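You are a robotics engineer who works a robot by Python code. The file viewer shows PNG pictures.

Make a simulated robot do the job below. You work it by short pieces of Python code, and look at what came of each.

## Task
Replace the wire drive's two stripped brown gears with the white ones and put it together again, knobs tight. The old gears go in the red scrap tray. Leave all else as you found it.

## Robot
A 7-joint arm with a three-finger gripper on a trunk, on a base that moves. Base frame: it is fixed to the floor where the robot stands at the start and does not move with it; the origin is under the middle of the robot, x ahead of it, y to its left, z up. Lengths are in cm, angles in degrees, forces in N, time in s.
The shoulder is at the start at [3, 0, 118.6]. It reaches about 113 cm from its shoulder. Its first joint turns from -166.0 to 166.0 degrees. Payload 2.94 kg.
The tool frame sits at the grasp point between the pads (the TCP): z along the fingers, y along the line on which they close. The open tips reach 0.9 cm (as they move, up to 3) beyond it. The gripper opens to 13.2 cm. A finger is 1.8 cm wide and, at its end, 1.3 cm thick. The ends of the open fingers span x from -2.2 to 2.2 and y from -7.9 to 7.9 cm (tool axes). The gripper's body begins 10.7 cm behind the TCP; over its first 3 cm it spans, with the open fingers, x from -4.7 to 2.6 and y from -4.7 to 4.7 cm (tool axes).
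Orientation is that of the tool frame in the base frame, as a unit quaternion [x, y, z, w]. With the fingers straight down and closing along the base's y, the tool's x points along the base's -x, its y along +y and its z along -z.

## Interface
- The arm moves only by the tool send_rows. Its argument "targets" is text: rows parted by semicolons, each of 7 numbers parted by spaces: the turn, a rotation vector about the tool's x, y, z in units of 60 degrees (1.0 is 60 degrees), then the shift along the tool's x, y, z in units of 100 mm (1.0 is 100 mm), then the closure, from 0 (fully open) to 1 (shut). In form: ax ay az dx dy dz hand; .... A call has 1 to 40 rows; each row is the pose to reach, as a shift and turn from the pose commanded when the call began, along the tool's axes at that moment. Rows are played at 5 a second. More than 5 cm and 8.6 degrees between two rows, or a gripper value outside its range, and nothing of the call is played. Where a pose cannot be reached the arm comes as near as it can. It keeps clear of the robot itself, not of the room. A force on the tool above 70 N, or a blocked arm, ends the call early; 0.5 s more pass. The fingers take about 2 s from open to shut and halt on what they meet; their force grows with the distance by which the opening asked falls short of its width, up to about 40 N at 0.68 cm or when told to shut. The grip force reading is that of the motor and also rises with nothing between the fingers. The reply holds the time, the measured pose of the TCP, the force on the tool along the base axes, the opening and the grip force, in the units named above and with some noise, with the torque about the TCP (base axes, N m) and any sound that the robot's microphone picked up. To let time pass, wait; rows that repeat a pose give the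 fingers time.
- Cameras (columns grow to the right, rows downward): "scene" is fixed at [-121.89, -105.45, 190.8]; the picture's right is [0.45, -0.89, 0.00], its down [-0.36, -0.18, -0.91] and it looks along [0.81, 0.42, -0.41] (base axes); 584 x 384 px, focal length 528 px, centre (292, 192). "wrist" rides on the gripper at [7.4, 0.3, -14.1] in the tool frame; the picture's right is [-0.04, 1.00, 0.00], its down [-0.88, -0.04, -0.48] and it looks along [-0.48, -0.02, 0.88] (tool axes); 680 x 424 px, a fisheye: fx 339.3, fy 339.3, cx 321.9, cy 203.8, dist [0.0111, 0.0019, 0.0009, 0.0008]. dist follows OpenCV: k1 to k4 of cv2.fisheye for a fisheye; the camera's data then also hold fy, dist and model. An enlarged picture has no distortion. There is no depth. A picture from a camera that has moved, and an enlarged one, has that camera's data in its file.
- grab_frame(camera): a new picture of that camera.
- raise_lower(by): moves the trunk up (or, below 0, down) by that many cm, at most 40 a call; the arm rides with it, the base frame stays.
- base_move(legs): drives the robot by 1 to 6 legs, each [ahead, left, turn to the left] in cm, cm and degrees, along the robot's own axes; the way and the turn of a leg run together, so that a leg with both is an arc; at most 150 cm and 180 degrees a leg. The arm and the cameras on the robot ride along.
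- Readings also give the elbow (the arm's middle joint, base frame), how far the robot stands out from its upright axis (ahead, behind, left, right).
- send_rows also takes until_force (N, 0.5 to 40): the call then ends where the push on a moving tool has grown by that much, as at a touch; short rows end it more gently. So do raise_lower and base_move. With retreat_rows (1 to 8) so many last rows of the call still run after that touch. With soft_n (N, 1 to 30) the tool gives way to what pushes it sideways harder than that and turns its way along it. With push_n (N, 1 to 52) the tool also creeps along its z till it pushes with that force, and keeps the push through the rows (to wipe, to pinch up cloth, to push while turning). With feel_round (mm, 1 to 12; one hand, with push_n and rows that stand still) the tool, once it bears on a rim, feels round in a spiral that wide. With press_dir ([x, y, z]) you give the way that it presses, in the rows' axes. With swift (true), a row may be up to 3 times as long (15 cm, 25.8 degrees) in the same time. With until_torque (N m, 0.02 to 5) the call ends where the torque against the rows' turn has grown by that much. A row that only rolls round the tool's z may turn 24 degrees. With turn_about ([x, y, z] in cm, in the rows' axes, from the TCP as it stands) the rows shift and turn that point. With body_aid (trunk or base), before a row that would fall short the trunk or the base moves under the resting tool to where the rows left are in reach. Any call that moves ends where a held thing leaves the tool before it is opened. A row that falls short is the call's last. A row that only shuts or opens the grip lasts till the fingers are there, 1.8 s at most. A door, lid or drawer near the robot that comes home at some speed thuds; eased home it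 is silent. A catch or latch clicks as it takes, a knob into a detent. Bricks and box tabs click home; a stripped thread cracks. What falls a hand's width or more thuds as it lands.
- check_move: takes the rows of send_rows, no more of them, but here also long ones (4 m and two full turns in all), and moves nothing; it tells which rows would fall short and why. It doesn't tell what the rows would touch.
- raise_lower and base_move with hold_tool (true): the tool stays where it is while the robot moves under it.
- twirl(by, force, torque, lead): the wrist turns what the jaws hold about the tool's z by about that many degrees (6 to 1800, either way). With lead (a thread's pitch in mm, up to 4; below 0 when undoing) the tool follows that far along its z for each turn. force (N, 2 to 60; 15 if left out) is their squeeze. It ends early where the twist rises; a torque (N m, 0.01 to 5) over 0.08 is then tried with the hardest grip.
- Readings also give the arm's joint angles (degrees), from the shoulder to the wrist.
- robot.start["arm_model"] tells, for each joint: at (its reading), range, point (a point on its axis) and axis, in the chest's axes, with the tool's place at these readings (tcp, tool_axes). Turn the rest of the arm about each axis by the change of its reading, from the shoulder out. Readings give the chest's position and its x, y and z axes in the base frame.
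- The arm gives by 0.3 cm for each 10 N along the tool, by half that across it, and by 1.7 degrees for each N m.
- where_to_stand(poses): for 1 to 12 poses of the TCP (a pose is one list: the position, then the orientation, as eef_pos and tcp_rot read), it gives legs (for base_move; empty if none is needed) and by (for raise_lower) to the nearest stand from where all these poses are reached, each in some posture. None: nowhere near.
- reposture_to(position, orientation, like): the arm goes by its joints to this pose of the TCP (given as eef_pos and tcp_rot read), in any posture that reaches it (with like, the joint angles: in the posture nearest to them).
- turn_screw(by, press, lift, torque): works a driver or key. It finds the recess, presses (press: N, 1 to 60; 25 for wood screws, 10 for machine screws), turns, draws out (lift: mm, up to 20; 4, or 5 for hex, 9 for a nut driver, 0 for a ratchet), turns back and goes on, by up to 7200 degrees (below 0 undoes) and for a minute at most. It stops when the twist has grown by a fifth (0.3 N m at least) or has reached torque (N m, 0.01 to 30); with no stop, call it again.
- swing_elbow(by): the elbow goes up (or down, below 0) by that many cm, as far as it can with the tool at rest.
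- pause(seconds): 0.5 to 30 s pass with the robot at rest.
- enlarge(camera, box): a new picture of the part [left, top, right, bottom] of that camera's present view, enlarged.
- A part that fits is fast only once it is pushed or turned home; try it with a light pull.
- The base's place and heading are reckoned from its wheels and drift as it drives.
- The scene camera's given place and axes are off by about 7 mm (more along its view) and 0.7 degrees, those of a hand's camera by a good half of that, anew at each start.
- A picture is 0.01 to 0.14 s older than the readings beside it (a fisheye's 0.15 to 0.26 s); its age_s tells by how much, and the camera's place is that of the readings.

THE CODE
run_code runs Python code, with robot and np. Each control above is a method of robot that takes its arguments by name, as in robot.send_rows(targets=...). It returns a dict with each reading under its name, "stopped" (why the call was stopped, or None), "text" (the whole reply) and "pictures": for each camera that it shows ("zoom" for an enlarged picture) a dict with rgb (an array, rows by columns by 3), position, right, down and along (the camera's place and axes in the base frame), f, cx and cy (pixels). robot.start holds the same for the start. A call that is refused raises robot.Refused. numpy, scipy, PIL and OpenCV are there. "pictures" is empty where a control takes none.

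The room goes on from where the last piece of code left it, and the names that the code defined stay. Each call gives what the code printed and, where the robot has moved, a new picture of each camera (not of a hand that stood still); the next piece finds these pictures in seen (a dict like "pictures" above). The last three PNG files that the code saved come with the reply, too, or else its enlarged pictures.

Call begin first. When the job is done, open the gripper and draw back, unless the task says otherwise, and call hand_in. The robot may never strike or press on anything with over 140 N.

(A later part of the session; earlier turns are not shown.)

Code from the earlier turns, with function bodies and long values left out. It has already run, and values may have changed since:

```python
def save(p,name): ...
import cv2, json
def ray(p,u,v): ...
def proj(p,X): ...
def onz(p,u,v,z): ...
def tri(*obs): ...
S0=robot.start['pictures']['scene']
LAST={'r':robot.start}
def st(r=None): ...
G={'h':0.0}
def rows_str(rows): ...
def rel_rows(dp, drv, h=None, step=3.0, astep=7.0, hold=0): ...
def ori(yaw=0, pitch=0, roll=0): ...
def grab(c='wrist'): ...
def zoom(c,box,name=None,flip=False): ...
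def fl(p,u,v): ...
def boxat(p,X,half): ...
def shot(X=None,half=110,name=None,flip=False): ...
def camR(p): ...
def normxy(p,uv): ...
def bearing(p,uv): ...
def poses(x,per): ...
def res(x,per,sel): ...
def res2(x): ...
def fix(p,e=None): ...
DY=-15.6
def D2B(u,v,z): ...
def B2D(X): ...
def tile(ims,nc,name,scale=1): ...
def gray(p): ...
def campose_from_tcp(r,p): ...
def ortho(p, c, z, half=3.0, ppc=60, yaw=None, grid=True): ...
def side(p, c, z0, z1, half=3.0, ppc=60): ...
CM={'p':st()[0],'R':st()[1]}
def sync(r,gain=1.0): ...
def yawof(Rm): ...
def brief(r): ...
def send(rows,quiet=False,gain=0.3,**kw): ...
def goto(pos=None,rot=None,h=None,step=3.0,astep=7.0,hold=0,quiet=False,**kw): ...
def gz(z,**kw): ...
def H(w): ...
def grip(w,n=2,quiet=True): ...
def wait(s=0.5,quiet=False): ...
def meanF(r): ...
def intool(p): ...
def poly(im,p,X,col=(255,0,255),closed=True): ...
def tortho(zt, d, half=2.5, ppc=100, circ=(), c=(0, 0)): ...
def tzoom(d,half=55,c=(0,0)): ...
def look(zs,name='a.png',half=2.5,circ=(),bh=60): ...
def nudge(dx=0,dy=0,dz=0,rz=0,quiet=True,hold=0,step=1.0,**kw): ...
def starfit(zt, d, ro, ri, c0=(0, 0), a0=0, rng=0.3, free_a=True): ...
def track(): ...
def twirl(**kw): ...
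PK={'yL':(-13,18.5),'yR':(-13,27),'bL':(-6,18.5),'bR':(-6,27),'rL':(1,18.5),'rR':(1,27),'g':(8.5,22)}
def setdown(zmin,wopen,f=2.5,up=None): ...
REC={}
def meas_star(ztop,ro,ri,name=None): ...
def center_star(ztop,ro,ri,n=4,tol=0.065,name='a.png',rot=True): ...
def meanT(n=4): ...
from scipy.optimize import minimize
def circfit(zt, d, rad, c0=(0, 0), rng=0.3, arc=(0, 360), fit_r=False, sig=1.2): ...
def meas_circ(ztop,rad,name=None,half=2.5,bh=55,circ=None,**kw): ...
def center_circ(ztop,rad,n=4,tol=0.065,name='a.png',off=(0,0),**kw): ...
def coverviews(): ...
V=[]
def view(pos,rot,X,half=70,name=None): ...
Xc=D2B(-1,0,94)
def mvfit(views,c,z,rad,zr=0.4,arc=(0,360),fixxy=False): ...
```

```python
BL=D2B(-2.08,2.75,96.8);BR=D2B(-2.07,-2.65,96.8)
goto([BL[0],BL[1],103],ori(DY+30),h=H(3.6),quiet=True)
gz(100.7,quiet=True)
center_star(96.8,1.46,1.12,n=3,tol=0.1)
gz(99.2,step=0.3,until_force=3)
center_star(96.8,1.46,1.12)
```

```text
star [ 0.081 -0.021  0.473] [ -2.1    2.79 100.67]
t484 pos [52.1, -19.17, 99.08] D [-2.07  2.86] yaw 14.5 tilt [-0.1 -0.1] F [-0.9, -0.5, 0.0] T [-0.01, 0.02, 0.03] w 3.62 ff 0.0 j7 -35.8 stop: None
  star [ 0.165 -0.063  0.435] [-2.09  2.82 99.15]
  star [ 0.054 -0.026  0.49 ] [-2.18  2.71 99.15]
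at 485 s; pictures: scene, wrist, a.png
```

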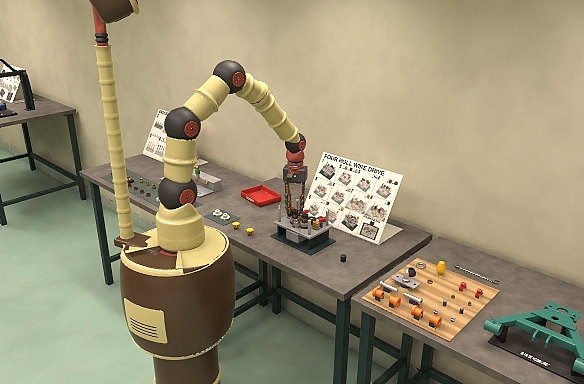

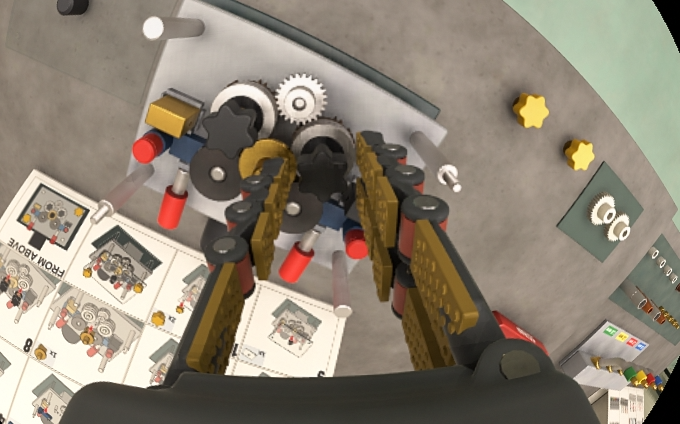

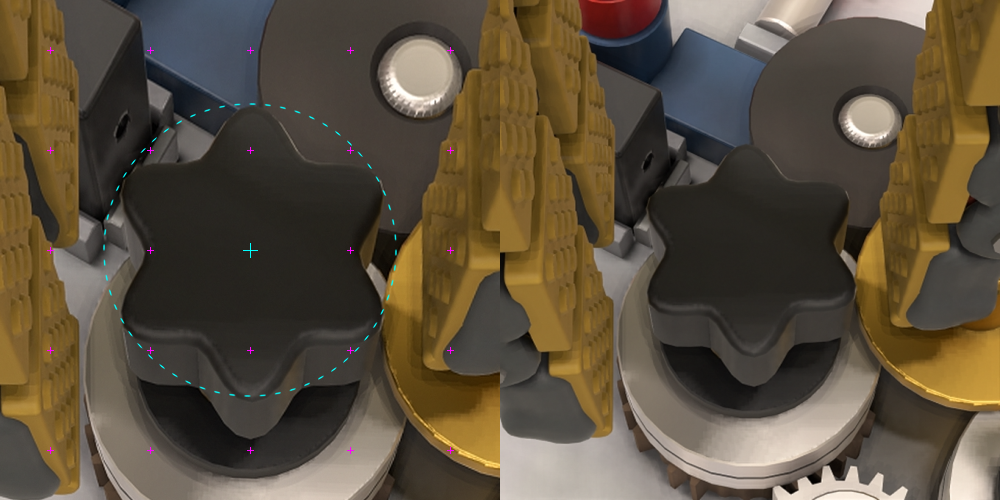

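```python
def roll(deg,dz=0,astep=10,quiet=True,**kw):
    n=max(1,int(np.ceil(abs(deg)/astep)))
    rows=[[0,0,deg*(i+1)/n/60,0,0,dz*(i+1)/n/10,G['h']] for i in range(n)]
    return send(rows,quiet=quiet,**kw)
grip(3.5-0.3);grip(3.5)
for k in range(3):
    r=roll(60,astep=6,until_torque=0.1,quiet=False)
    if r['stopped']: break
    print(meas_star(96.8,1.46,1.12,'a.png'))
```

```text
t489 pos [52.04, -19.32, 99.09] D [-2.08  2.7 ] yaw -45.9 tilt [-0.2  0.3] F [0.4, 0.0, 0.8] T [-0.01, 0.0, -0.01] w 3.45 ff 0.1 j7 23.8 stop: None
[ 0.032 -0.002 -0.135]
t492 pos [51.9, -19.27, 99.13] D [-2.23  2.71] yaw -105.5 tilt [ 0.1 -0.2] F [-0.3, 0.9, 0.3] T [-0.01, -0.01, -0.02] w 3.45 ff 0.0 j7 84.1 stop: None
[ 0.031 -0.086  0.232]
t495 pos [52.04, -19.42, 99.25] D [-2.06  2.6 ] yaw -165.9 tilt [ 0.  -0.1] F [0.5, -0.4, 0.3] T [0.02, -0.03, -0.03] w 3.45 ff 0.2 j7 144.2 stop: None
[ 0.044 -0.087  0.054]
at 495 s; pictures: scene, wrist, a.png
```

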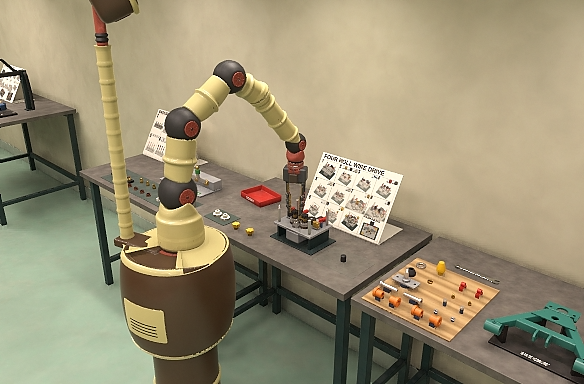

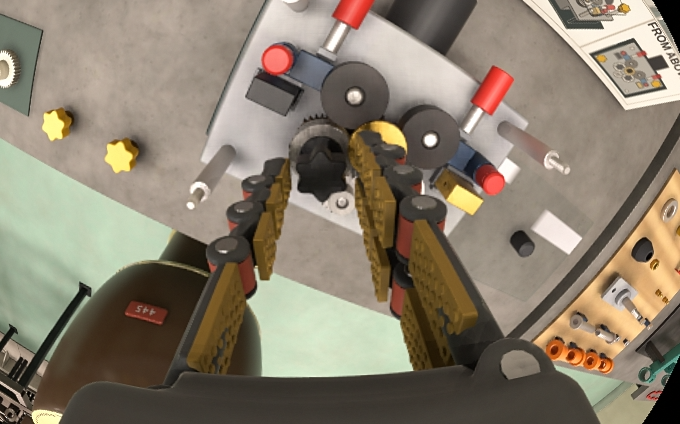

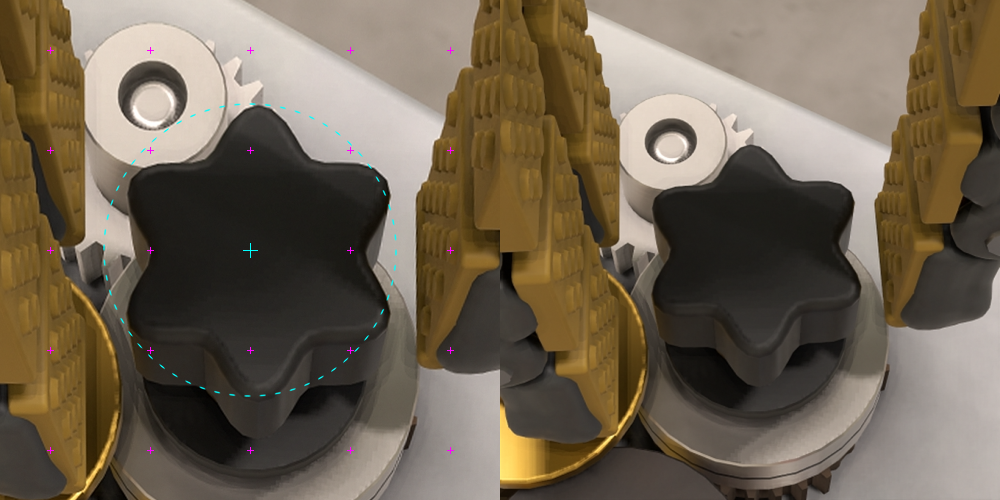

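```python
P_BL=(CM['p'].copy(),CM['R'])
r=grip(2.25,quiet=False)
for k in range(4):
    r=roll(-3,quiet=True);print(r['torque'],r['force'])
r=roll(-48,dz=-0.017,until_torque=0.3,quiet=False)
for k in range(4):
    r=roll(-60,dz=-0.017,until_torque=0.3,quiet=False)
    if r['stopped']: break
print(meas_star(96.88,1.46,1.12,'a.png'))
```

```text
t497 pos [51.84, -19.29, 99.12] D [-2.28  2.67] yaw -165.9 tilt [-0.1  0.2] F [-0.6, 2.4, 0.7] T [-0.05, -0.02, -0.03] w 2.79 ff 23.3 j7 144.0 stop: None
   > mean force: [-0.06, 1.84, 0.02]
[0.04, 0.01, -0.26] [0.4, 3.7, 0.2]
[-0.03, -0.03, -0.24] [0.7, 2.0, 0.5]
[-0.05, -0.07, -0.23] [-0.4, 2.5, 0.2]
[0.0, -0.05, -0.22] [-0.7, 2.5, -0.5]
t500 pos [51.84, -19.33, 99.13] D [-2.27  2.64] yaw -105.5 tilt [0. 0.] F [-0.5, 0.9, -0.4] T [0.0, -0.03, -0.03] w 2.79 ff 23.6 j7 83.6 stop: None
t502 pos [51.93, -19.35, 99.15] D [-2.18  2.64] yaw -45.5 tilt [-0.1  0. ] F [1.0, 0.2, 0.2] T [-0.03, -0.1, 0.0] w 2.79 ff 23.6 j7 23.7 stop: None
t504 pos [51.97, -19.34, 99.17] D [-2.14  2.66] yaw 14.4 tilt [-0.   0.1] F [-0.4, -1.3, -2.6] T [-0.08, 0.01, 0.07] w 2.79 ff 22.9 j7 -36.4 stop: None
t506 pos [51.98, -19.3, 99.18] D [-2.15  2.7 ] yaw 74.3 tilt [0.1 0.2] F [2.0, 1.4, -0.5] T [0.0, -0.07, -0.05] w 2.79 ff 23.5 j7 -96.6 stop: None
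t507 pos [51.84, -19.23, 99.33] D [-2.3   2.73] yaw 134.5 tilt [0.  0.1] F [2.7, 3.1, -0.7] T [0.05, -0.01, -0.04] w 2.79 ff 23.1 j7 -156.6 stop: None
[0.04  0.022 1.252]
at 508 s; pictures: scene, wrist, a.png
```

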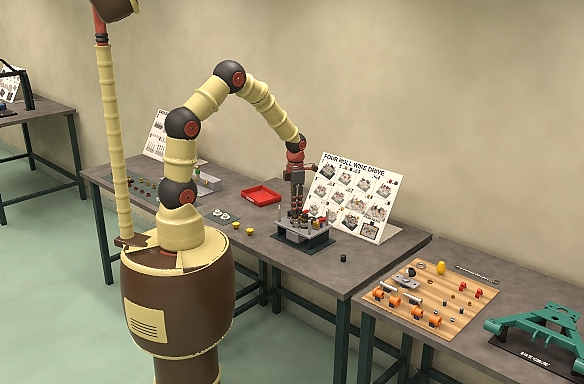

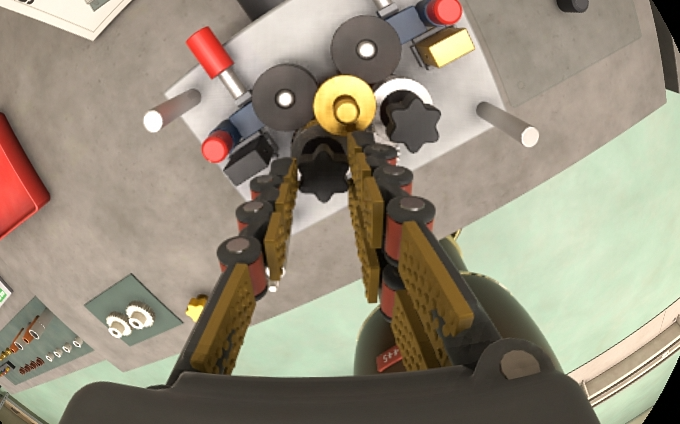

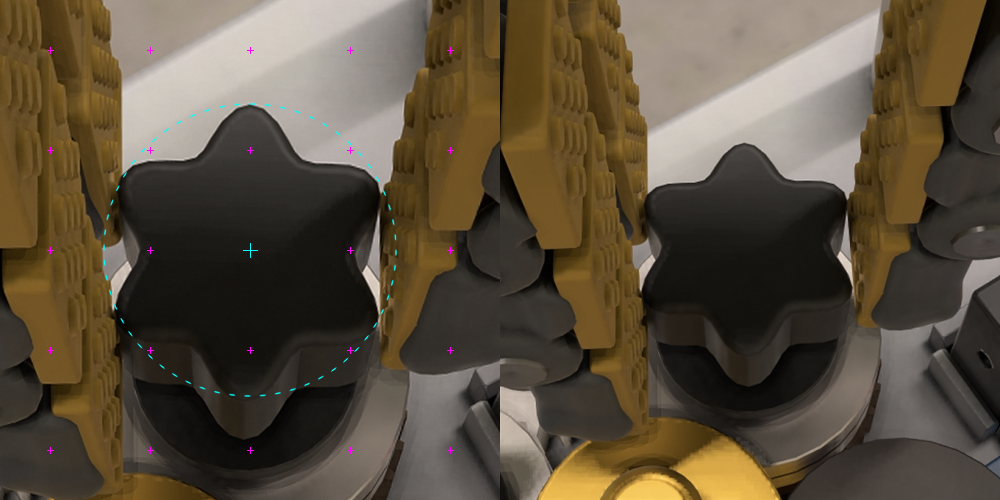

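```python
def pulltest(dz=0.25):
    f0=meanF(wait(0.5,True))[2]
    r=nudge(dz=-dz,hold=3);f=meanF(wait(0.5,True))[2]
    off=f>-2.0
    print('  pull',round(f0,1),round(f,1),'OFF' if off else 'on')
    if not off: nudge(dz=dz)
    return off
def undo_stroke(wo,wg,deg=300,pitch=0.1):
    grip(wo)
    for k in range(2):
        r=roll(deg/2,astep=15,until_torque=0.15)
        if r['stopped']: return 'stop'
    r=grip(wg)
    for k in range(2):
        r=roll(-deg/2,dz=-pitch*deg/720,astep=15,until_torque=0.3)
        if r['stopped']: return 'stop'
    brief(r)
    return 'off' if pulltest() else 'on'
print(pulltest())
for k in range(6):
    s_=undo_stroke(3.5,2.3);print(k,s_)
    if s_!='on':break
print(meas_star(CM['p'][2]-2.35,1.46,1.12,'a.png'))
```

```text
pull -1.2 -7.6 on
False
t523 pos [51.95, -19.06, 99.45] D [-2.24  2.93] yaw 134.4 tilt [-0.2  0.1] F [-0.2, 1.8, 2.3] T [0.08, 0.03, -0.05] w 2.76 ff 22.2 j7 -156.1 stop: None
  pull 1.9 -2.7 on
0 on
t538 pos [51.98, -19.21, 99.43] D [-2.17  2.79] yaw 134.5 tilt [-0.2  0.2] F [0.1, 2.3, -0.4] T [0.07, 0.02, -0.02] w 2.8 ff 21.9 j7 -156.6 stop: None
  pull -0.1 -4.5 on
1 on
t552 pos [52.09, -19.14, 99.56] D [-2.08  2.89] yaw 134.5 tilt [-0.1  0.3] F [0.7, 4.0, -0.3] T [0.04, 0.0, -0.01] w 2.79 ff 21.7 j7 -156.4 stop: None
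  pull 0.1 -4.2 on
2 on
t567 pos [52.06, -19.37, 99.61] D [-2.05  2.66] yaw 134.4 tilt [-0.1  0. ] F [1.8, -0.8, -0.5] T [-0.01, -0.05, -0.02] w 2.81 ff 22.8 j7 -156.3 stop: None
  pull -0.2 -0.3 OFF
3 off
[-0.044  0.023 -0.104]
at 569 s; pictures: scene, wrist, a.png
```

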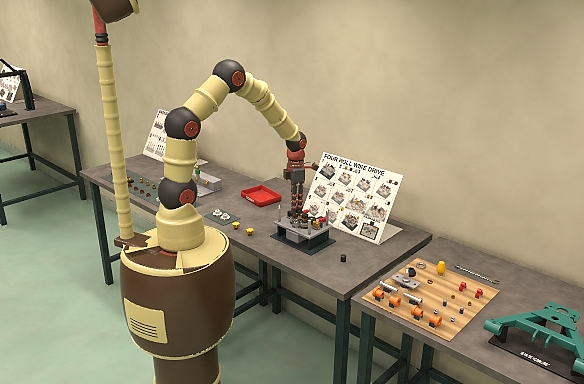

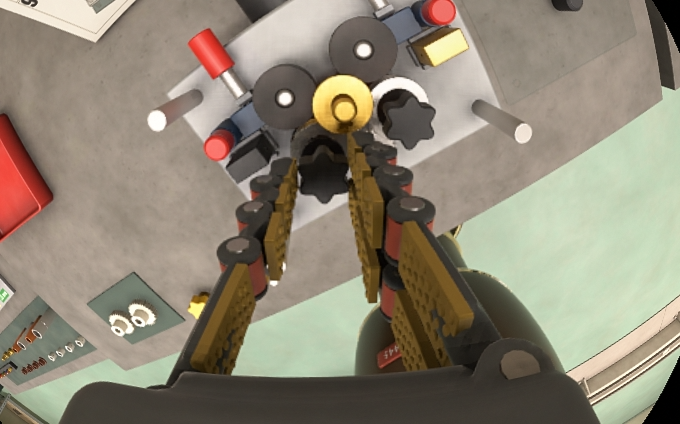

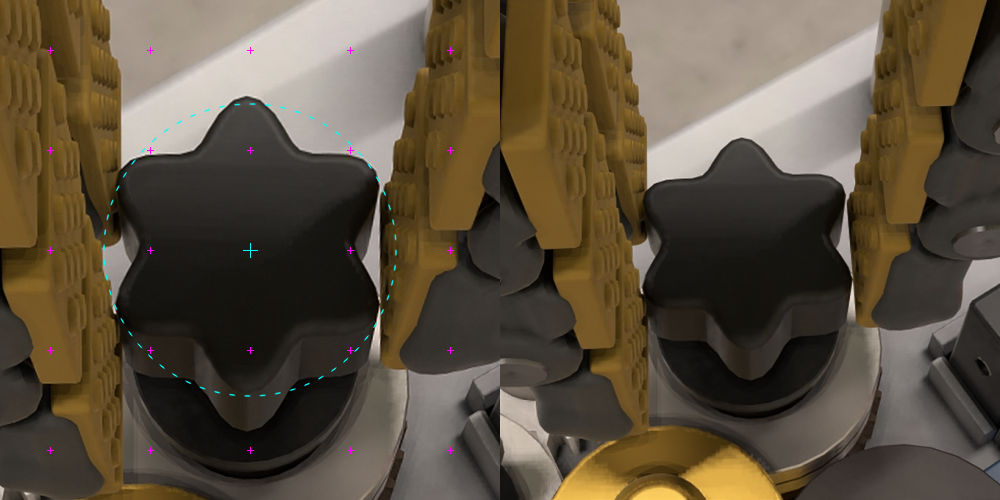

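```python
r=gz(102.5,step=0.2,until_force=4)
r=gz(109,quiet=True)
X=D2B(*PK['bL'],109)
goto(X,ori(60),quiet=True);goto(X,ori(DY),quiet=True)
r=gz(90.5,until_force=4,step=1.0)
REC['bL']=setdown(88.6,4.0)
print(meas_star(86.9,1.46,1.12,'a.png'))
r=gz(95,quiet=True)
```

```text
t572 pos [52.04, -19.4, 102.5] D [-2.06  2.62] yaw 134.1 tilt [-0.1  0.3] F [-0.3, 0.4, -0.1] T [0.02, -0.01, 0.01] w 2.81 ff 22.5 j7 -156.1 stop: None
t588 pos [52.44, -3.17, 90.53] D [-6.04 18.36] yaw -15.4 tilt [ 0.2 -0.4] F [0.0, 0.3, -0.4] T [-0.01, 0.02, 0.01] w 2.81 ff 23.4 j7 12.4 stop: None
t591 pos [52.4, -2.93, 89.22] D [-6.14 18.58] yaw -15.4 tilt [ 0.2 -0.4] F [-0.9, 0.0, -0.8] T [0.02, -0.01, 0.02] w 2.81 ff 22.6 j7 12.5 stop: stopped in row 16: the force on the tool changed by as much as was asked; the commanded pose now lies on the row's line, as far along as the tool got
   > stopped in row 16: the force on the tool changed by as much as was asked; the commanded pose now lies on the row's line, as far along as the tool got
t592 pos [52.26, -3.06, 89.24] D [-6.24 18.42] yaw -15.4 tilt [ 0.2 -0.3] F [-0.4, 0.4, -0.1] T [0.01, 0.01, 0.02] w 2.81 ff 22.6 j7 12.2 stop: None
   > mean force: [-0.2, -0.17, 0.19]
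t592 pos [52.26, -3.08, 89.24] D [-6.24 18.4 ] yaw -15.4 tilt [ 0.2 -0.4] F [0.4, -0.2, 0.7] T [-0.03, 0.04, -0.02] w 2.81 ff 22.6 j7 12.4 stop: None
   > mean force: [0.52, -0.73, 0.82]
t594 pos [52.55, -3.07, 89.19] D [-5.96 18.49] yaw -15.4 tilt [ 0.1 -0.4] F [0.5, -0.3, -0.5] T [0.0, 0.03, -0.02] w 4.01 ff 0.0 j7 12.5 stop: None
   > mean force: [0.05, 0.06, 0.68]
[-0.039 -0.004  0.065]
at 595 s; pictures: scene, wrist, a.png
```

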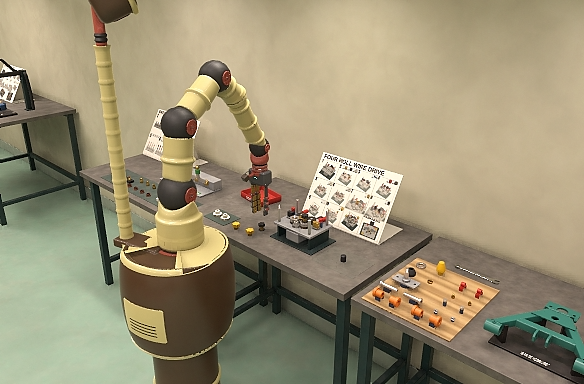

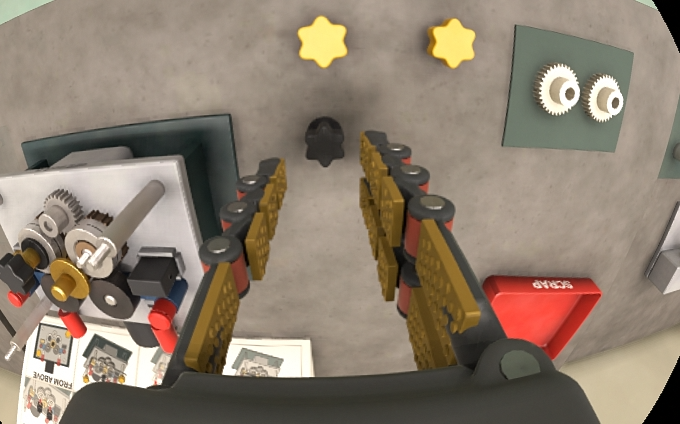

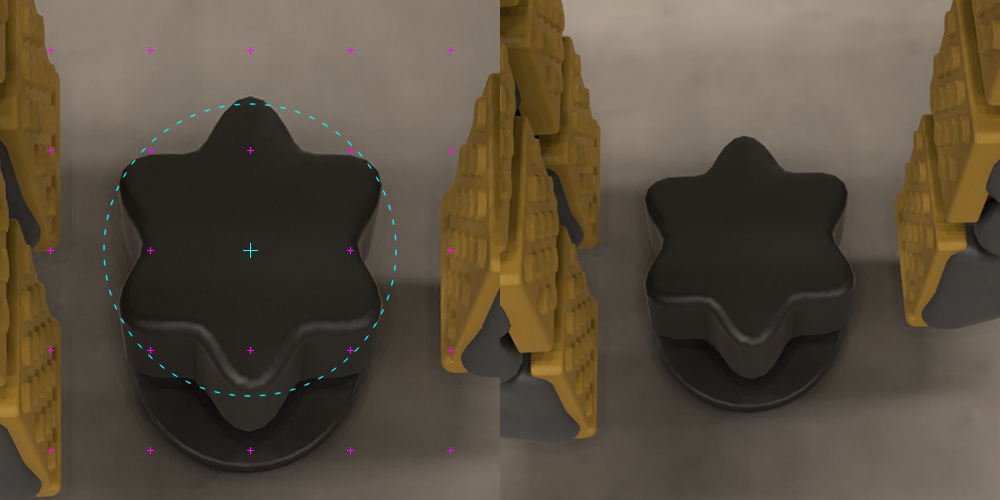

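```python
gz(108,quiet=True)
goto([BR[0],BR[1],108],ori(DY-30),h=H(3.55),quiet=True)
gz(100.7,quiet=True)
center_star(96.8,1.46,1.12,n=3,tol=0.1)
gz(99.2,step=0.3,until_force=3)
center_star(96.8,1.46,1.12)
for k in range(2):
    r=roll(60,astep=8,until_torque=0.1,quiet=False)
    if r['stopped']: break
print(meas_star(96.8,1.46,1.12,'a.png'))
```

```text
star [ 0.107  0.024 -0.089] [ -2.14  -2.7  100.63]
  star [ 0.085 -0.066 -0.233] [ -2.18  -2.63 100.62]
  star [ 0.02  -0.036 -0.348] [ -2.25  -2.65 100.59]
t605 pos [50.56, -24.42, 99.34] D [-2.14 -2.61] yaw -45.5 tilt [-0.2  0.2] F [0.0, 1.0, -0.4] T [0.01, 0.0, 0.01] w 3.6 ff 0.1 j7 17.9 stop: None
  star [-0.046 -0.098  0.067] [-2.2  -2.63 99.27]
  star [-0.05  -0.05   0.108] [-2.23 -2.7  99.25]
  star [-0.047 -0.051  0.05 ] [-2.24 -2.73 99.25]
  star [ 0.115  0.032 -0.142] [-2.21 -2.79 99.21]
t610 pos [50.44, -24.62, 99.24] D [-2.2  -2.84] yaw -105.8 tilt [0.2 0.1] F [0.3, -0.2, 0.5] T [-0.01, 0.01, 0.0] w 3.6 ff 0.0 j7 78.1 stop: None
t612 pos [50.46, -24.42, 99.03] D [-2.23 -2.64] yaw -166.0 tilt [0.1 0.1] F [-0.1, -0.2, 0.7] T [-0.03, 0.02, 0.01] w 3.6 ff 0.2 j7 138.0 stop: None
[ 0.078 -0.062 -0.083]
at 612 s; pictures: scene, wrist, a.png
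```

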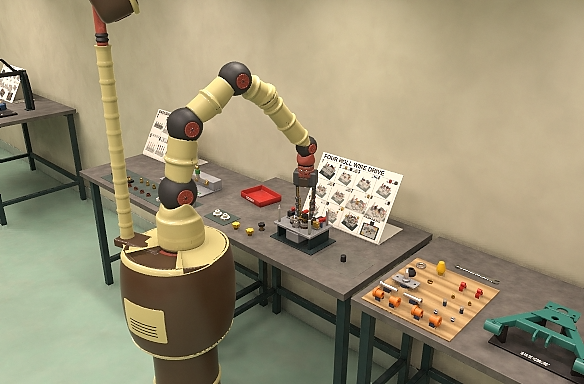

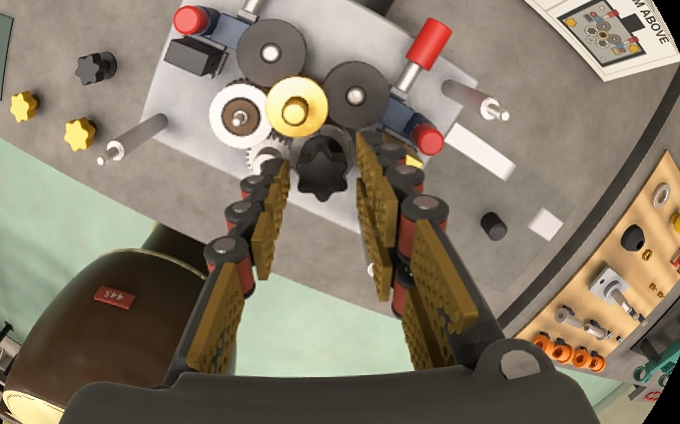

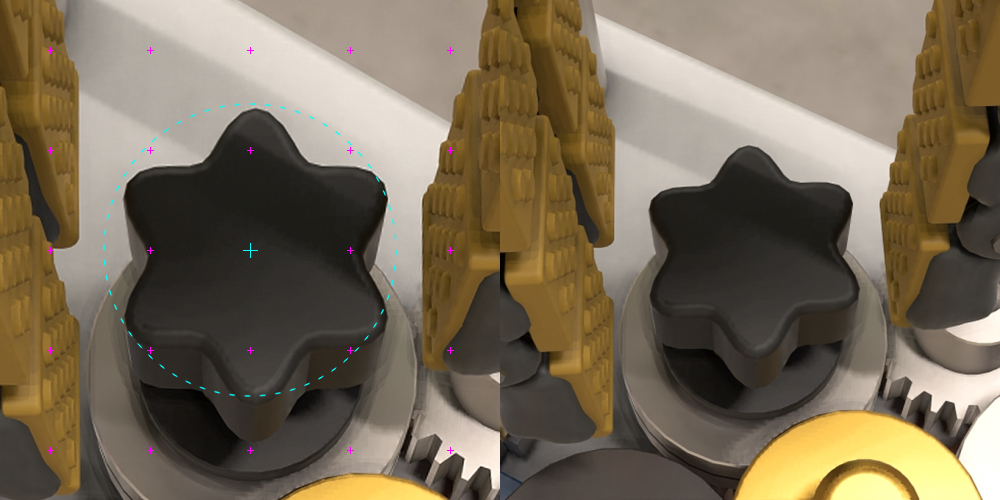

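```python
P_BR=(CM['p'].copy(),CM['R'])
r=grip(2.25,quiet=False)
for k in range(4):
    r=roll(-3,quiet=True);print(r['torque'],r['force'])
r=roll(-48,dz=-0.017,until_torque=0.3,quiet=False)
ok=True
for k in range(2):
    r=roll(-120,dz=-0.034,astep=12,until_torque=0.3,quiet=False)
    if r['stopped']: ok=False;break
if ok:
  for k in range(6):
    s_=undo_stroke(3.55,2.3);print(k,s_)
    if s_!='on':break
print(meas_star(CM['p'][2]-2.35,1.46,1.12,'a.png'))
```

```text
t614 pos [50.37, -24.45, 99.21] D [-2.31 -2.69] yaw -165.9 tilt [-0.   0.3] F [-2.5, 2.6, -0.2] T [-0.04, -0.06, -0.02] w 2.78 ff 22.9 j7 138.0 stop: None
   > mean force: [-0.94, 1.66, -0.05]
[0.08, 0.01, -0.18] [-0.6, 3.7, 0.4]
[0.12, 0.05, -0.24] [-0.1, 4.5, -0.8]
[-0.01, -0.03, -0.26] [-0.8, 4.9, 0.0]
[0.01, -0.06, -0.24] [-1.7, 3.3, 1.1]
t618 pos [50.43, -24.48, 99.09] D [-2.25 -2.7 ] yaw -105.8 tilt [-0.2  0.4] F [-0.2, 3.6, 0.2] T [0.1, 0.03, -0.05] w 2.78 ff 22.7 j7 77.7 stop: None
t620 pos [50.53, -24.49, 99.15] D [-2.15 -2.69] yaw 14.5 tilt [-0.   0.2] F [1.8, 1.8, 0.5] T [-0.03, -0.06, 0.0] w 2.78 ff 22.7 j7 -42.3 stop: None
t622 pos [50.51, -24.44, 99.19] D [-2.18 -2.64] yaw 134.5 tilt [-0.2  0.3] F [-0.5, 3.8, 0.0] T [0.11, 0.05, -0.03] w 2.78 ff 22.8 j7 -162.4 stop: None
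t634 pos [50.6, -24.48, 99.36] D [-2.08 -2.66] yaw 134.5 tilt [-0.2  0.3] F [-1.3, 2.6, 2.6] T [0.03, 0.05, -0.05] w 2.79 ff 22.8 j7 -162.4 stop: None
  pull 2.3 -2.0 on
0 on
t650 pos [50.37, -24.35, 99.5] D [-2.34 -2.59] yaw 134.1 tilt [0.1 0.5] F [-0.4, 4.6, 2.3] T [0.07, 0.15, -0.04] w 2.8 ff 22.6 j7 -162.3 stop: None
  pull 3.3 -4.3 on
1 on
t666 pos [50.61, -24.4, 99.56] D [-2.09 -2.58] yaw 134.5 tilt [-0.3  0.2] F [0.2, 3.3, 0.1] T [0.12, 0.01, -0.03] w 2.82 ff 23.0 j7 -162.3 stop: None
  pull 0.0 -6.4 on
2 on
t680 pos [50.44, -24.49, 99.67] D [-2.23 -2.71] yaw 134.6 tilt [0.1 0.5] F [-0.5, 3.5, -0.7] T [0.12, 0.0, 0.0] w 2.8 ff 22.2 j7 -162.9 stop: None
  pull 0.1 -0.7 OFF
3 off
[0.111 0.023 2.585]
at 683 s; pictures: scene, wrist, a.png
```

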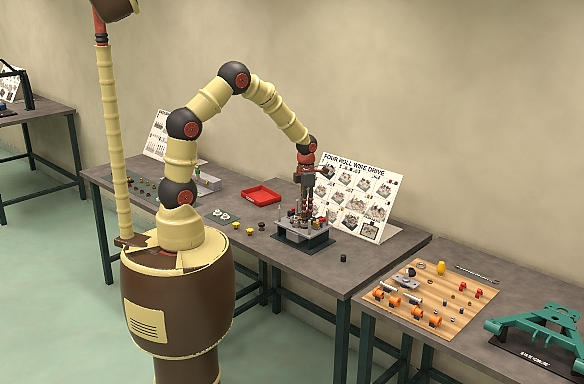

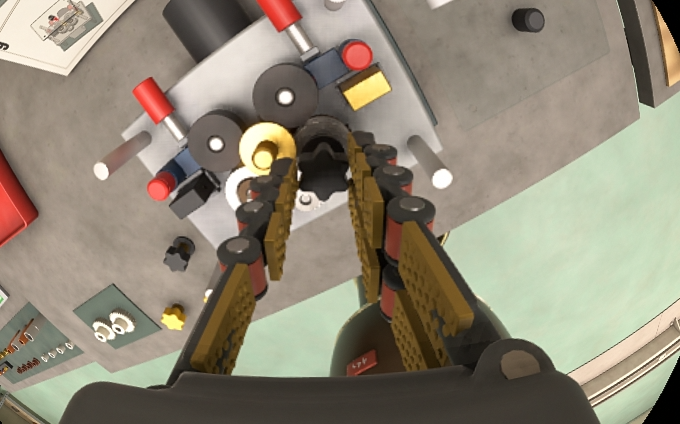

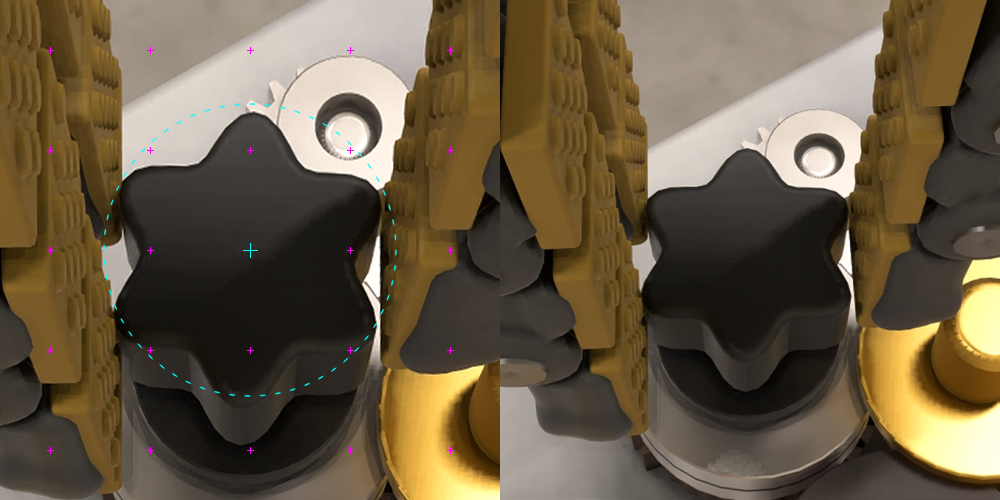

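```python
r=gz(102.5,step=0.2,until_force=4)
assert not r['stopped']
r=gz(109,quiet=True)
X=D2B(*PK['bR'],109)
goto(X,ori(60),quiet=True);goto(X,ori(DY),quiet=True)
r=gz(90.5,until_force=4,step=1.0)
REC['bR']=setdown(88.6,4.0)
print(meas_star(86.9,1.46,1.12))
r=gz(108,quiet=True)
grip(9)
V=[]
view(D2B(-8,0,102),ori(DY,35),Xc,65,'b.png')
view(D2B(2,0,104),ori(DY),Xc,75,'a.png')
```

```text
t686 pos [50.49, -24.48, 102.41] D [-2.19 -2.69] yaw 134.4 tilt [0.2 0.1] F [0.0, 0.8, 0.3] T [0.0, -0.02, 0.01] w 2.8 ff 22.4 j7 -162.2 stop: None
t700 pos [54.88, 5.1, 90.32] D [-5.91 26.98] yaw -15.6 tilt [-0.1  0. ] F [-0.5, -0.2, -0.5] T [0.03, -0.02, 0.04] w 2.8 ff 22.8 j7 21.0 stop: None
t704 pos [54.87, 5.18, 89.31] D [-5.95 27.06] yaw -15.6 tilt [-0.1  0. ] F [-0.5, 0.3, -0.3] T [-0.01, 0.04, 0.02] w 2.8 ff 22.3 j7 21.1 stop: stopped in row 16: the force on the tool changed by as much as was asked; the commanded pose now lies on the row's line, as far along as the tool got
   > stopped in row 16: the force on the tool changed by as much as was asked; the commanded pose now lies on the row's line, as far along as the tool got
t704 pos [54.83, 5.09, 89.14] D [-5.96 26.96] yaw -15.6 tilt [-0.1  0. ] F [-0.3, -0.1, -1.1] T [0.03, -0.05, 0.03] w 2.8 ff 22.3 j7 21.0 stop: None
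   > mean force: [0.02, -0.25, 0.24]
t705 pos [54.84, 5.13, 89.11] D [-5.96 27.  ] yaw -15.6 tilt [-0.1  0. ] F [0.2, -0.7, 0.8] T [-0.01, -0.01, 0.0] w 2.8 ff 22.8 j7 21.1 stop: None
   > mean force: [-0.16, -0.85, 0.9]
t706 pos [54.84, 5.15, 89.04] D [-5.97 27.02] yaw -15.6 tilt [-0.  -0.1] F [-0.4, 0.0, 0.5] T [0.01, 0.0, 0.0] w 3.94 ff 0.1 j7 21.1 stop: None
   > mean force: [0.18, 0.1, 0.18]
[0.062 0.067 2.651]
at 716 s; pictures: scene, wrist, b.png, a.png
```

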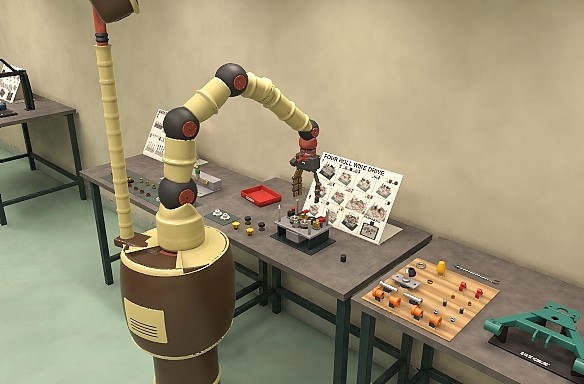

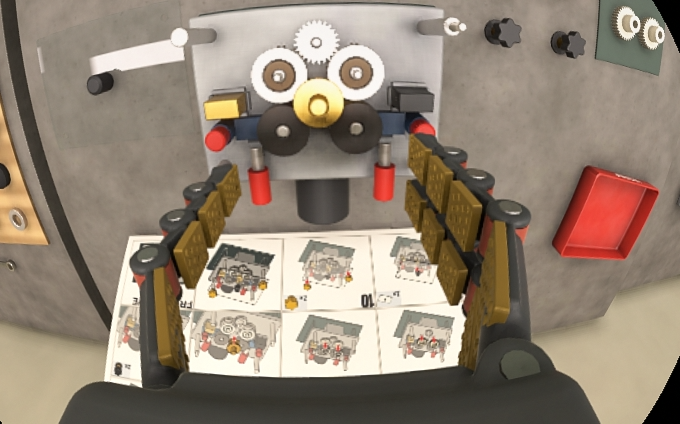

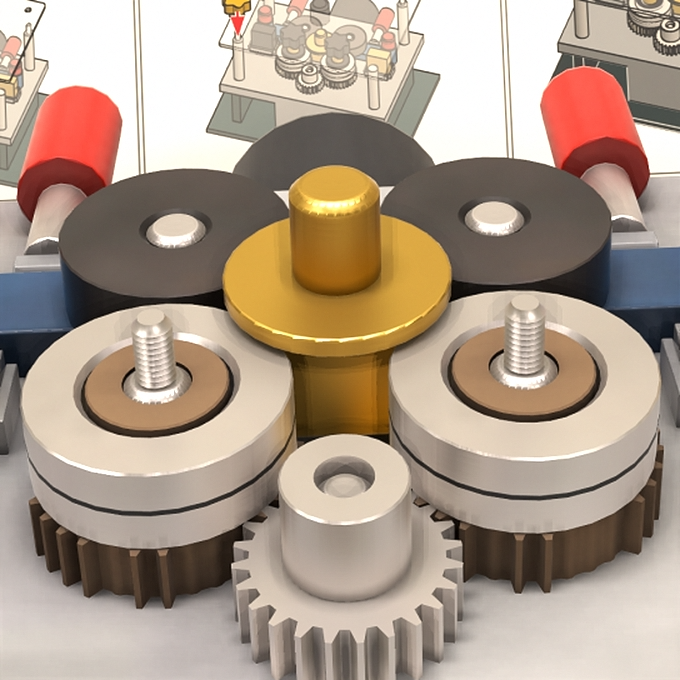

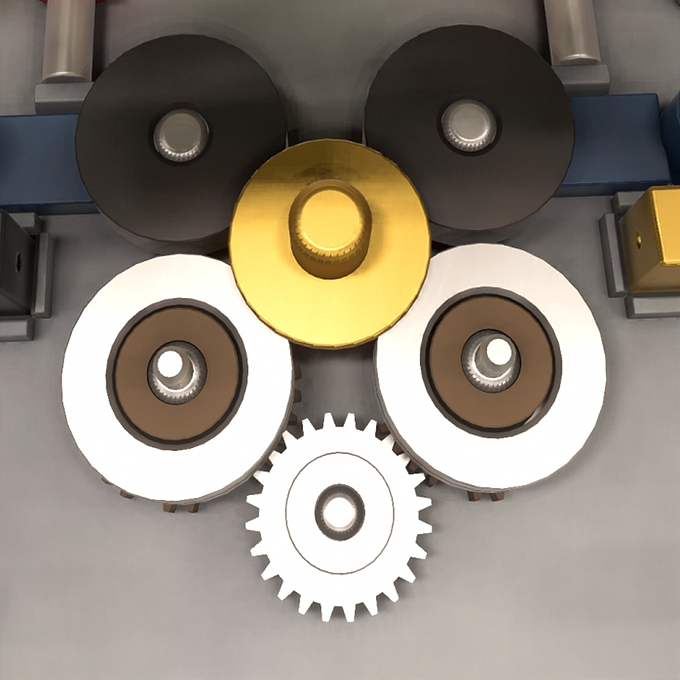

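```python
GC=D2B(-0.1,0.03,95.7)
goto([GC[0],GC[1],104],ori(DY-90),h=H(2.6),quiet=True)
gz(99.6,quiet=True)
center_circ(94.08,1.75,n=3,tol=0.1,arc=(-80,80))
gz(97.6,step=0.3,until_force=3)
center_circ(95.55,0.7,half=2,arc=(90,270))
print(circfit(LAST['zt'],CM['p'][2]-94.08,1.75,arc=(-35,35)),circfit(LAST['zt'],CM['p'][2]-95.75,0.5,fit_r=True))
```

```text
circ [-0.028  0.083  1.75   8.982] [-0.18  0.07 99.62]
t723 pos [53.08, -22.49, 97.66] D [-0.23 -0.07] yaw -105.8 tilt [0.1 0.1] F [0.5, -0.3, 0.4] T [-0.02, 0.0, 0.0] w 2.58 ff 0.1 j7 81.3 stop: None
  circ [ 0.111 -0.023  0.7   13.327] [-0.2   0.01 97.63]
  circ [-0.056  0.064  0.7   13.466] [-0.2   0.09 97.64]
  circ [ 0.057  0.014  0.7   13.15 ] [-0.19  0.09 97.66]
[ 0.06   0.037  1.75  11.019] [0.069 0.009 0.483 9.946]
at 726 s; pictures: scene, wrist, a.png
```

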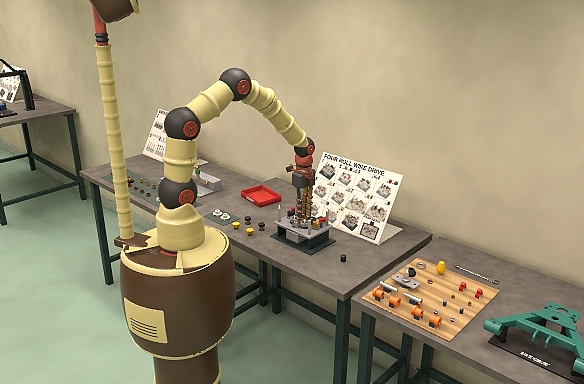

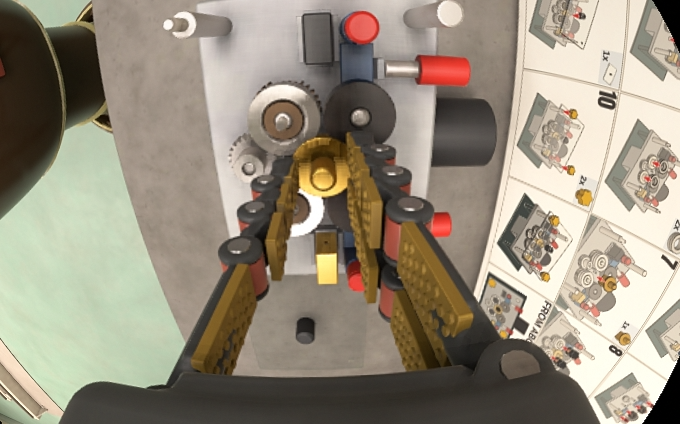

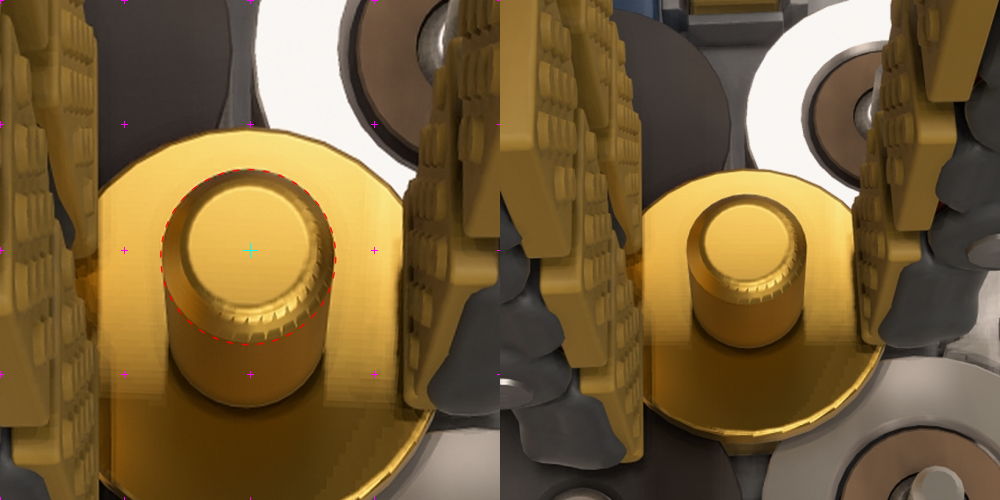

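```python
r=grip(1.7);r=grip(0.85,quiet=False)
print(meas_circ(95.55,0.7,'a.png',half=2,arc=(90,270)))
P_G=(CM['p'].copy(),CM['R']);G_ON=(grab(),LAST['zt'],LAST['z'],zoom('wrist',[235,70,415,250]))
r=gz(99.0,step=0.1,until_force=5);wait()
r=gz(101.5,step=0.2,until_force=5);wait()
print(meas_circ(CM['p'][2]-2.1,0.7,'b.png',half=2,arc=(90,270)))
u,v=proj(S0,D2B(0,0,96))[0];zoom('scene',[u-24,v-16,u+24,v+16],'c.png')
```

```text
t728 pos [53.31, -22.43, 97.59] D [-0.02  0.05] yaw -105.8 tilt [-0.2  0.1] F [-1.0, -0.4, 0.6] T [0.01, 0.03, 0.0] w 1.23 ff 22.2 j7 81.3 stop: None
   > mean force: [-0.03, -0.14, -0.19]
[ 0.027  0.052  0.7   10.071]
t731 pos [53.2, -22.42, 98.95] D [-0.13  0.03] yaw -105.8 tilt [-0.2  0. ] F [0.3, 0.0, -0.2] T [0.01, -0.01, 0.01] w 1.23 ff 21.5 j7 81.3 stop: None
t732 pos [53.19, -22.43, 98.93] D [-0.14  0.01] yaw -105.8 tilt [-0.1  0.2] F [0.1, -0.4, -1.5] T [-0.01, -0.04, 0.0] w 1.23 ff 21.6 j7 81.3 stop: None
   > mean force: [-0.28, -0.31, -0.77]
t735 pos [53.22, -22.45, 101.41] D [-0.1  0. ] yaw -105.8 tilt [-0.2  0. ] F [0.5, -1.1, -1.8] T [-0.01, -0.02, 0.01] w 1.23 ff 21.6 j7 81.3 stop: None
t735 pos [53.2, -22.48, 101.4] D [-0.12 -0.03] yaw -105.8 tilt [-0.1  0.2] F [0.8, 0.1, -1.0] T [0.03, 0.01, 0.0] w 1.23 ff 22.4 j7 81.2 stop: None
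   > mean force: [0.11, 0.19, -0.91]
[0.033 0.052 0.7   9.946]
at 736 s; pictures: scene, wrist, a.png, b.png, c.png
```

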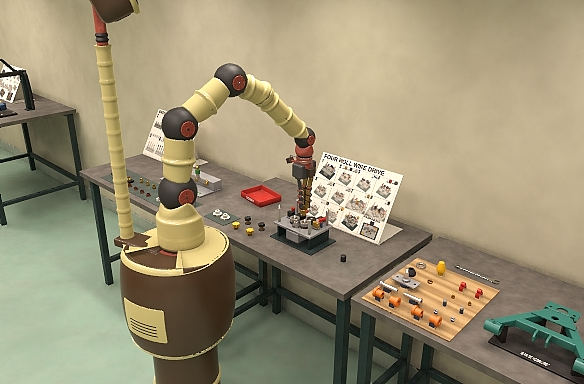

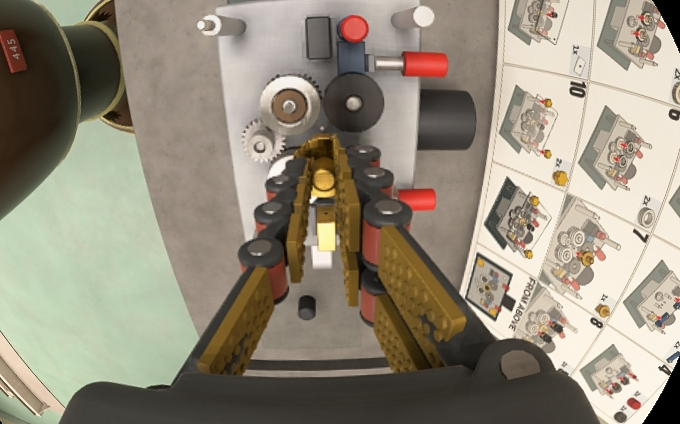

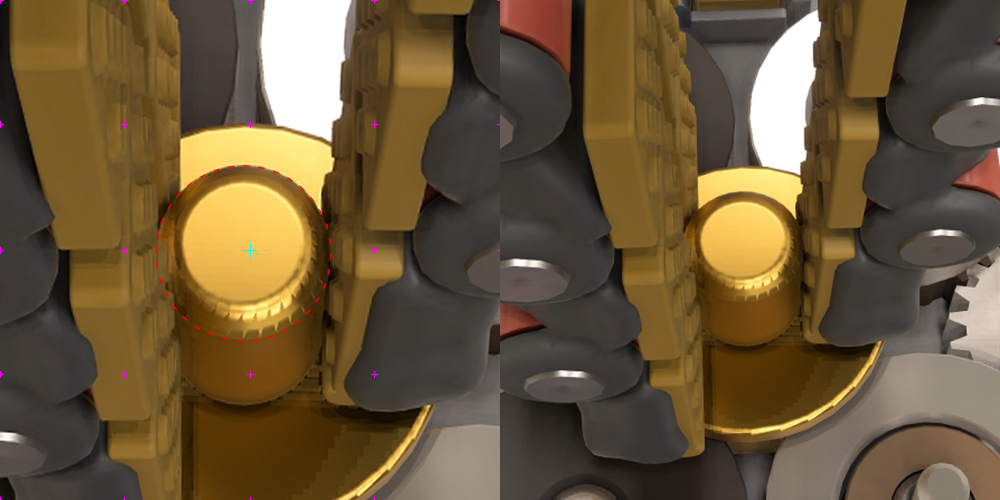

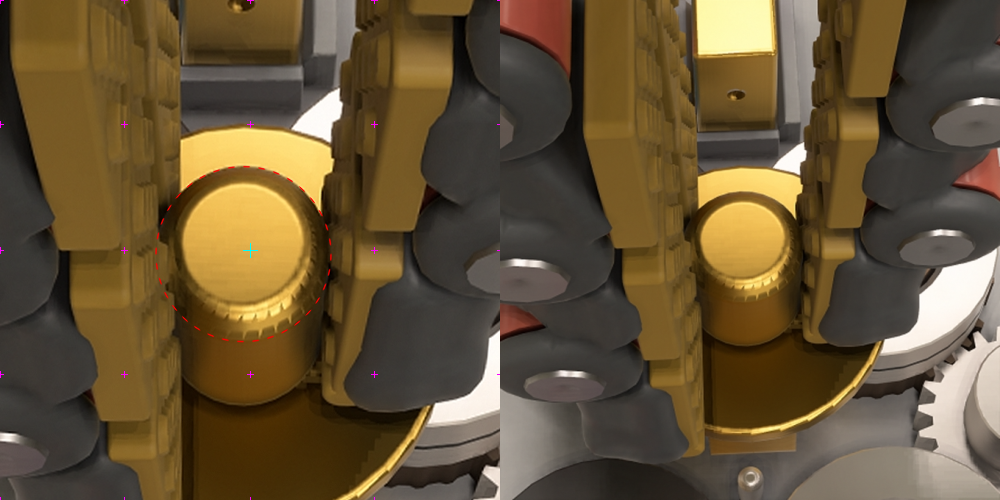

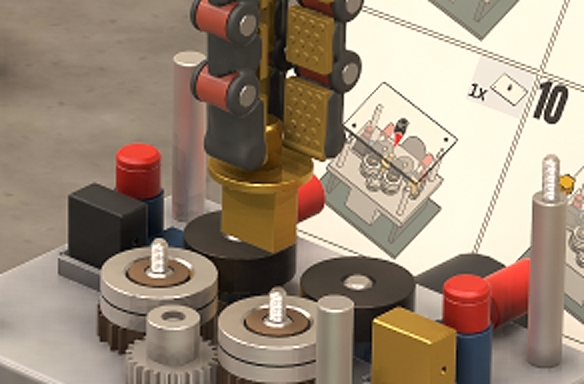

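```python
G_HELD=tzoom(5.5,30)
r=gz(109,quiet=True)
X=D2B(*PK['g'],109)
goto(X,ori(DY-90),quiet=True)
r=gz(91.6,until_force=4,step=1.0)
REC['g']=setdown(89.7,1.9,f=2)
grip(2.8)
print(meas_circ(88.3,0.7,'a.png',half=2,arc=(90,270)))
G_PK=tzoom(5.5,30)
tile([tortho(G_HELD[0],6.6,2,125),tortho(G_PK[0],6.6,2,125)],2,'b.png')
r=gz(96,quiet=True,step=1)
```

```text
t747 pos [67.42, -3.34, 91.7] D [ 8.43 22.23] yaw -105.3 tilt [ 0.3 -0. ] F [-0.1, -0.7, -0.9] T [-0.02, 0.01, -0.01] w 1.23 ff 21.5 j7 102.1 stop: None
t752 pos [67.54, -3.55, 90.13] D [ 8.61 22.06] yaw -105.3 tilt [ 0.3 -0. ] F [1.1, 0.7, -0.7] T [0.02, 0.0, 0.0] w 1.23 ff 21.3 j7 101.9 stop: stopped in row 18: the force on the tool changed by as much as was asked; the commanded pose now lies on the row's line, as far along as the tool got
   > stopped in row 18: the force on the tool changed by as much as was asked; the commanded pose now lies on the row's line, as far along as the tool got
t752 pos [67.53, -3.55, 90.13] D [ 8.6  22.05] yaw -105.3 tilt [ 0.3 -0. ] F [-0.3, -0.8, -1.4] T [0.01, 0.04, -0.05] w 1.23 ff 21.3 j7 101.9 stop: None
   > mean force: [0.23, 0.13, -0.5]
t753 pos [67.54, -3.55, 90.13] D [ 8.61 22.06] yaw -105.3 tilt [0.3 0. ] F [-1.6, 0.5, 2.4] T [-0.01, 0.03, 0.01] w 1.23 ff 21.2 j7 102.0 stop: None
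   > mean force: [-0.47, -0.05, 1.06]
t754 pos [67.33, -3.59, 89.95] D [ 8.41 21.96] yaw -105.3 tilt [ 0.2 -0.1] F [-0.5, -0.5, -0.1] T [0.06, 0.02, -0.01] w 1.9 ff 0.0 j7 102.0 stop: None
   > mean force: [-0.08, 0.0, 0.8]
[ 0.199  0.076  0.7   12.953]
at 757 s; pictures: scene, wrist, a.png, b.png
```

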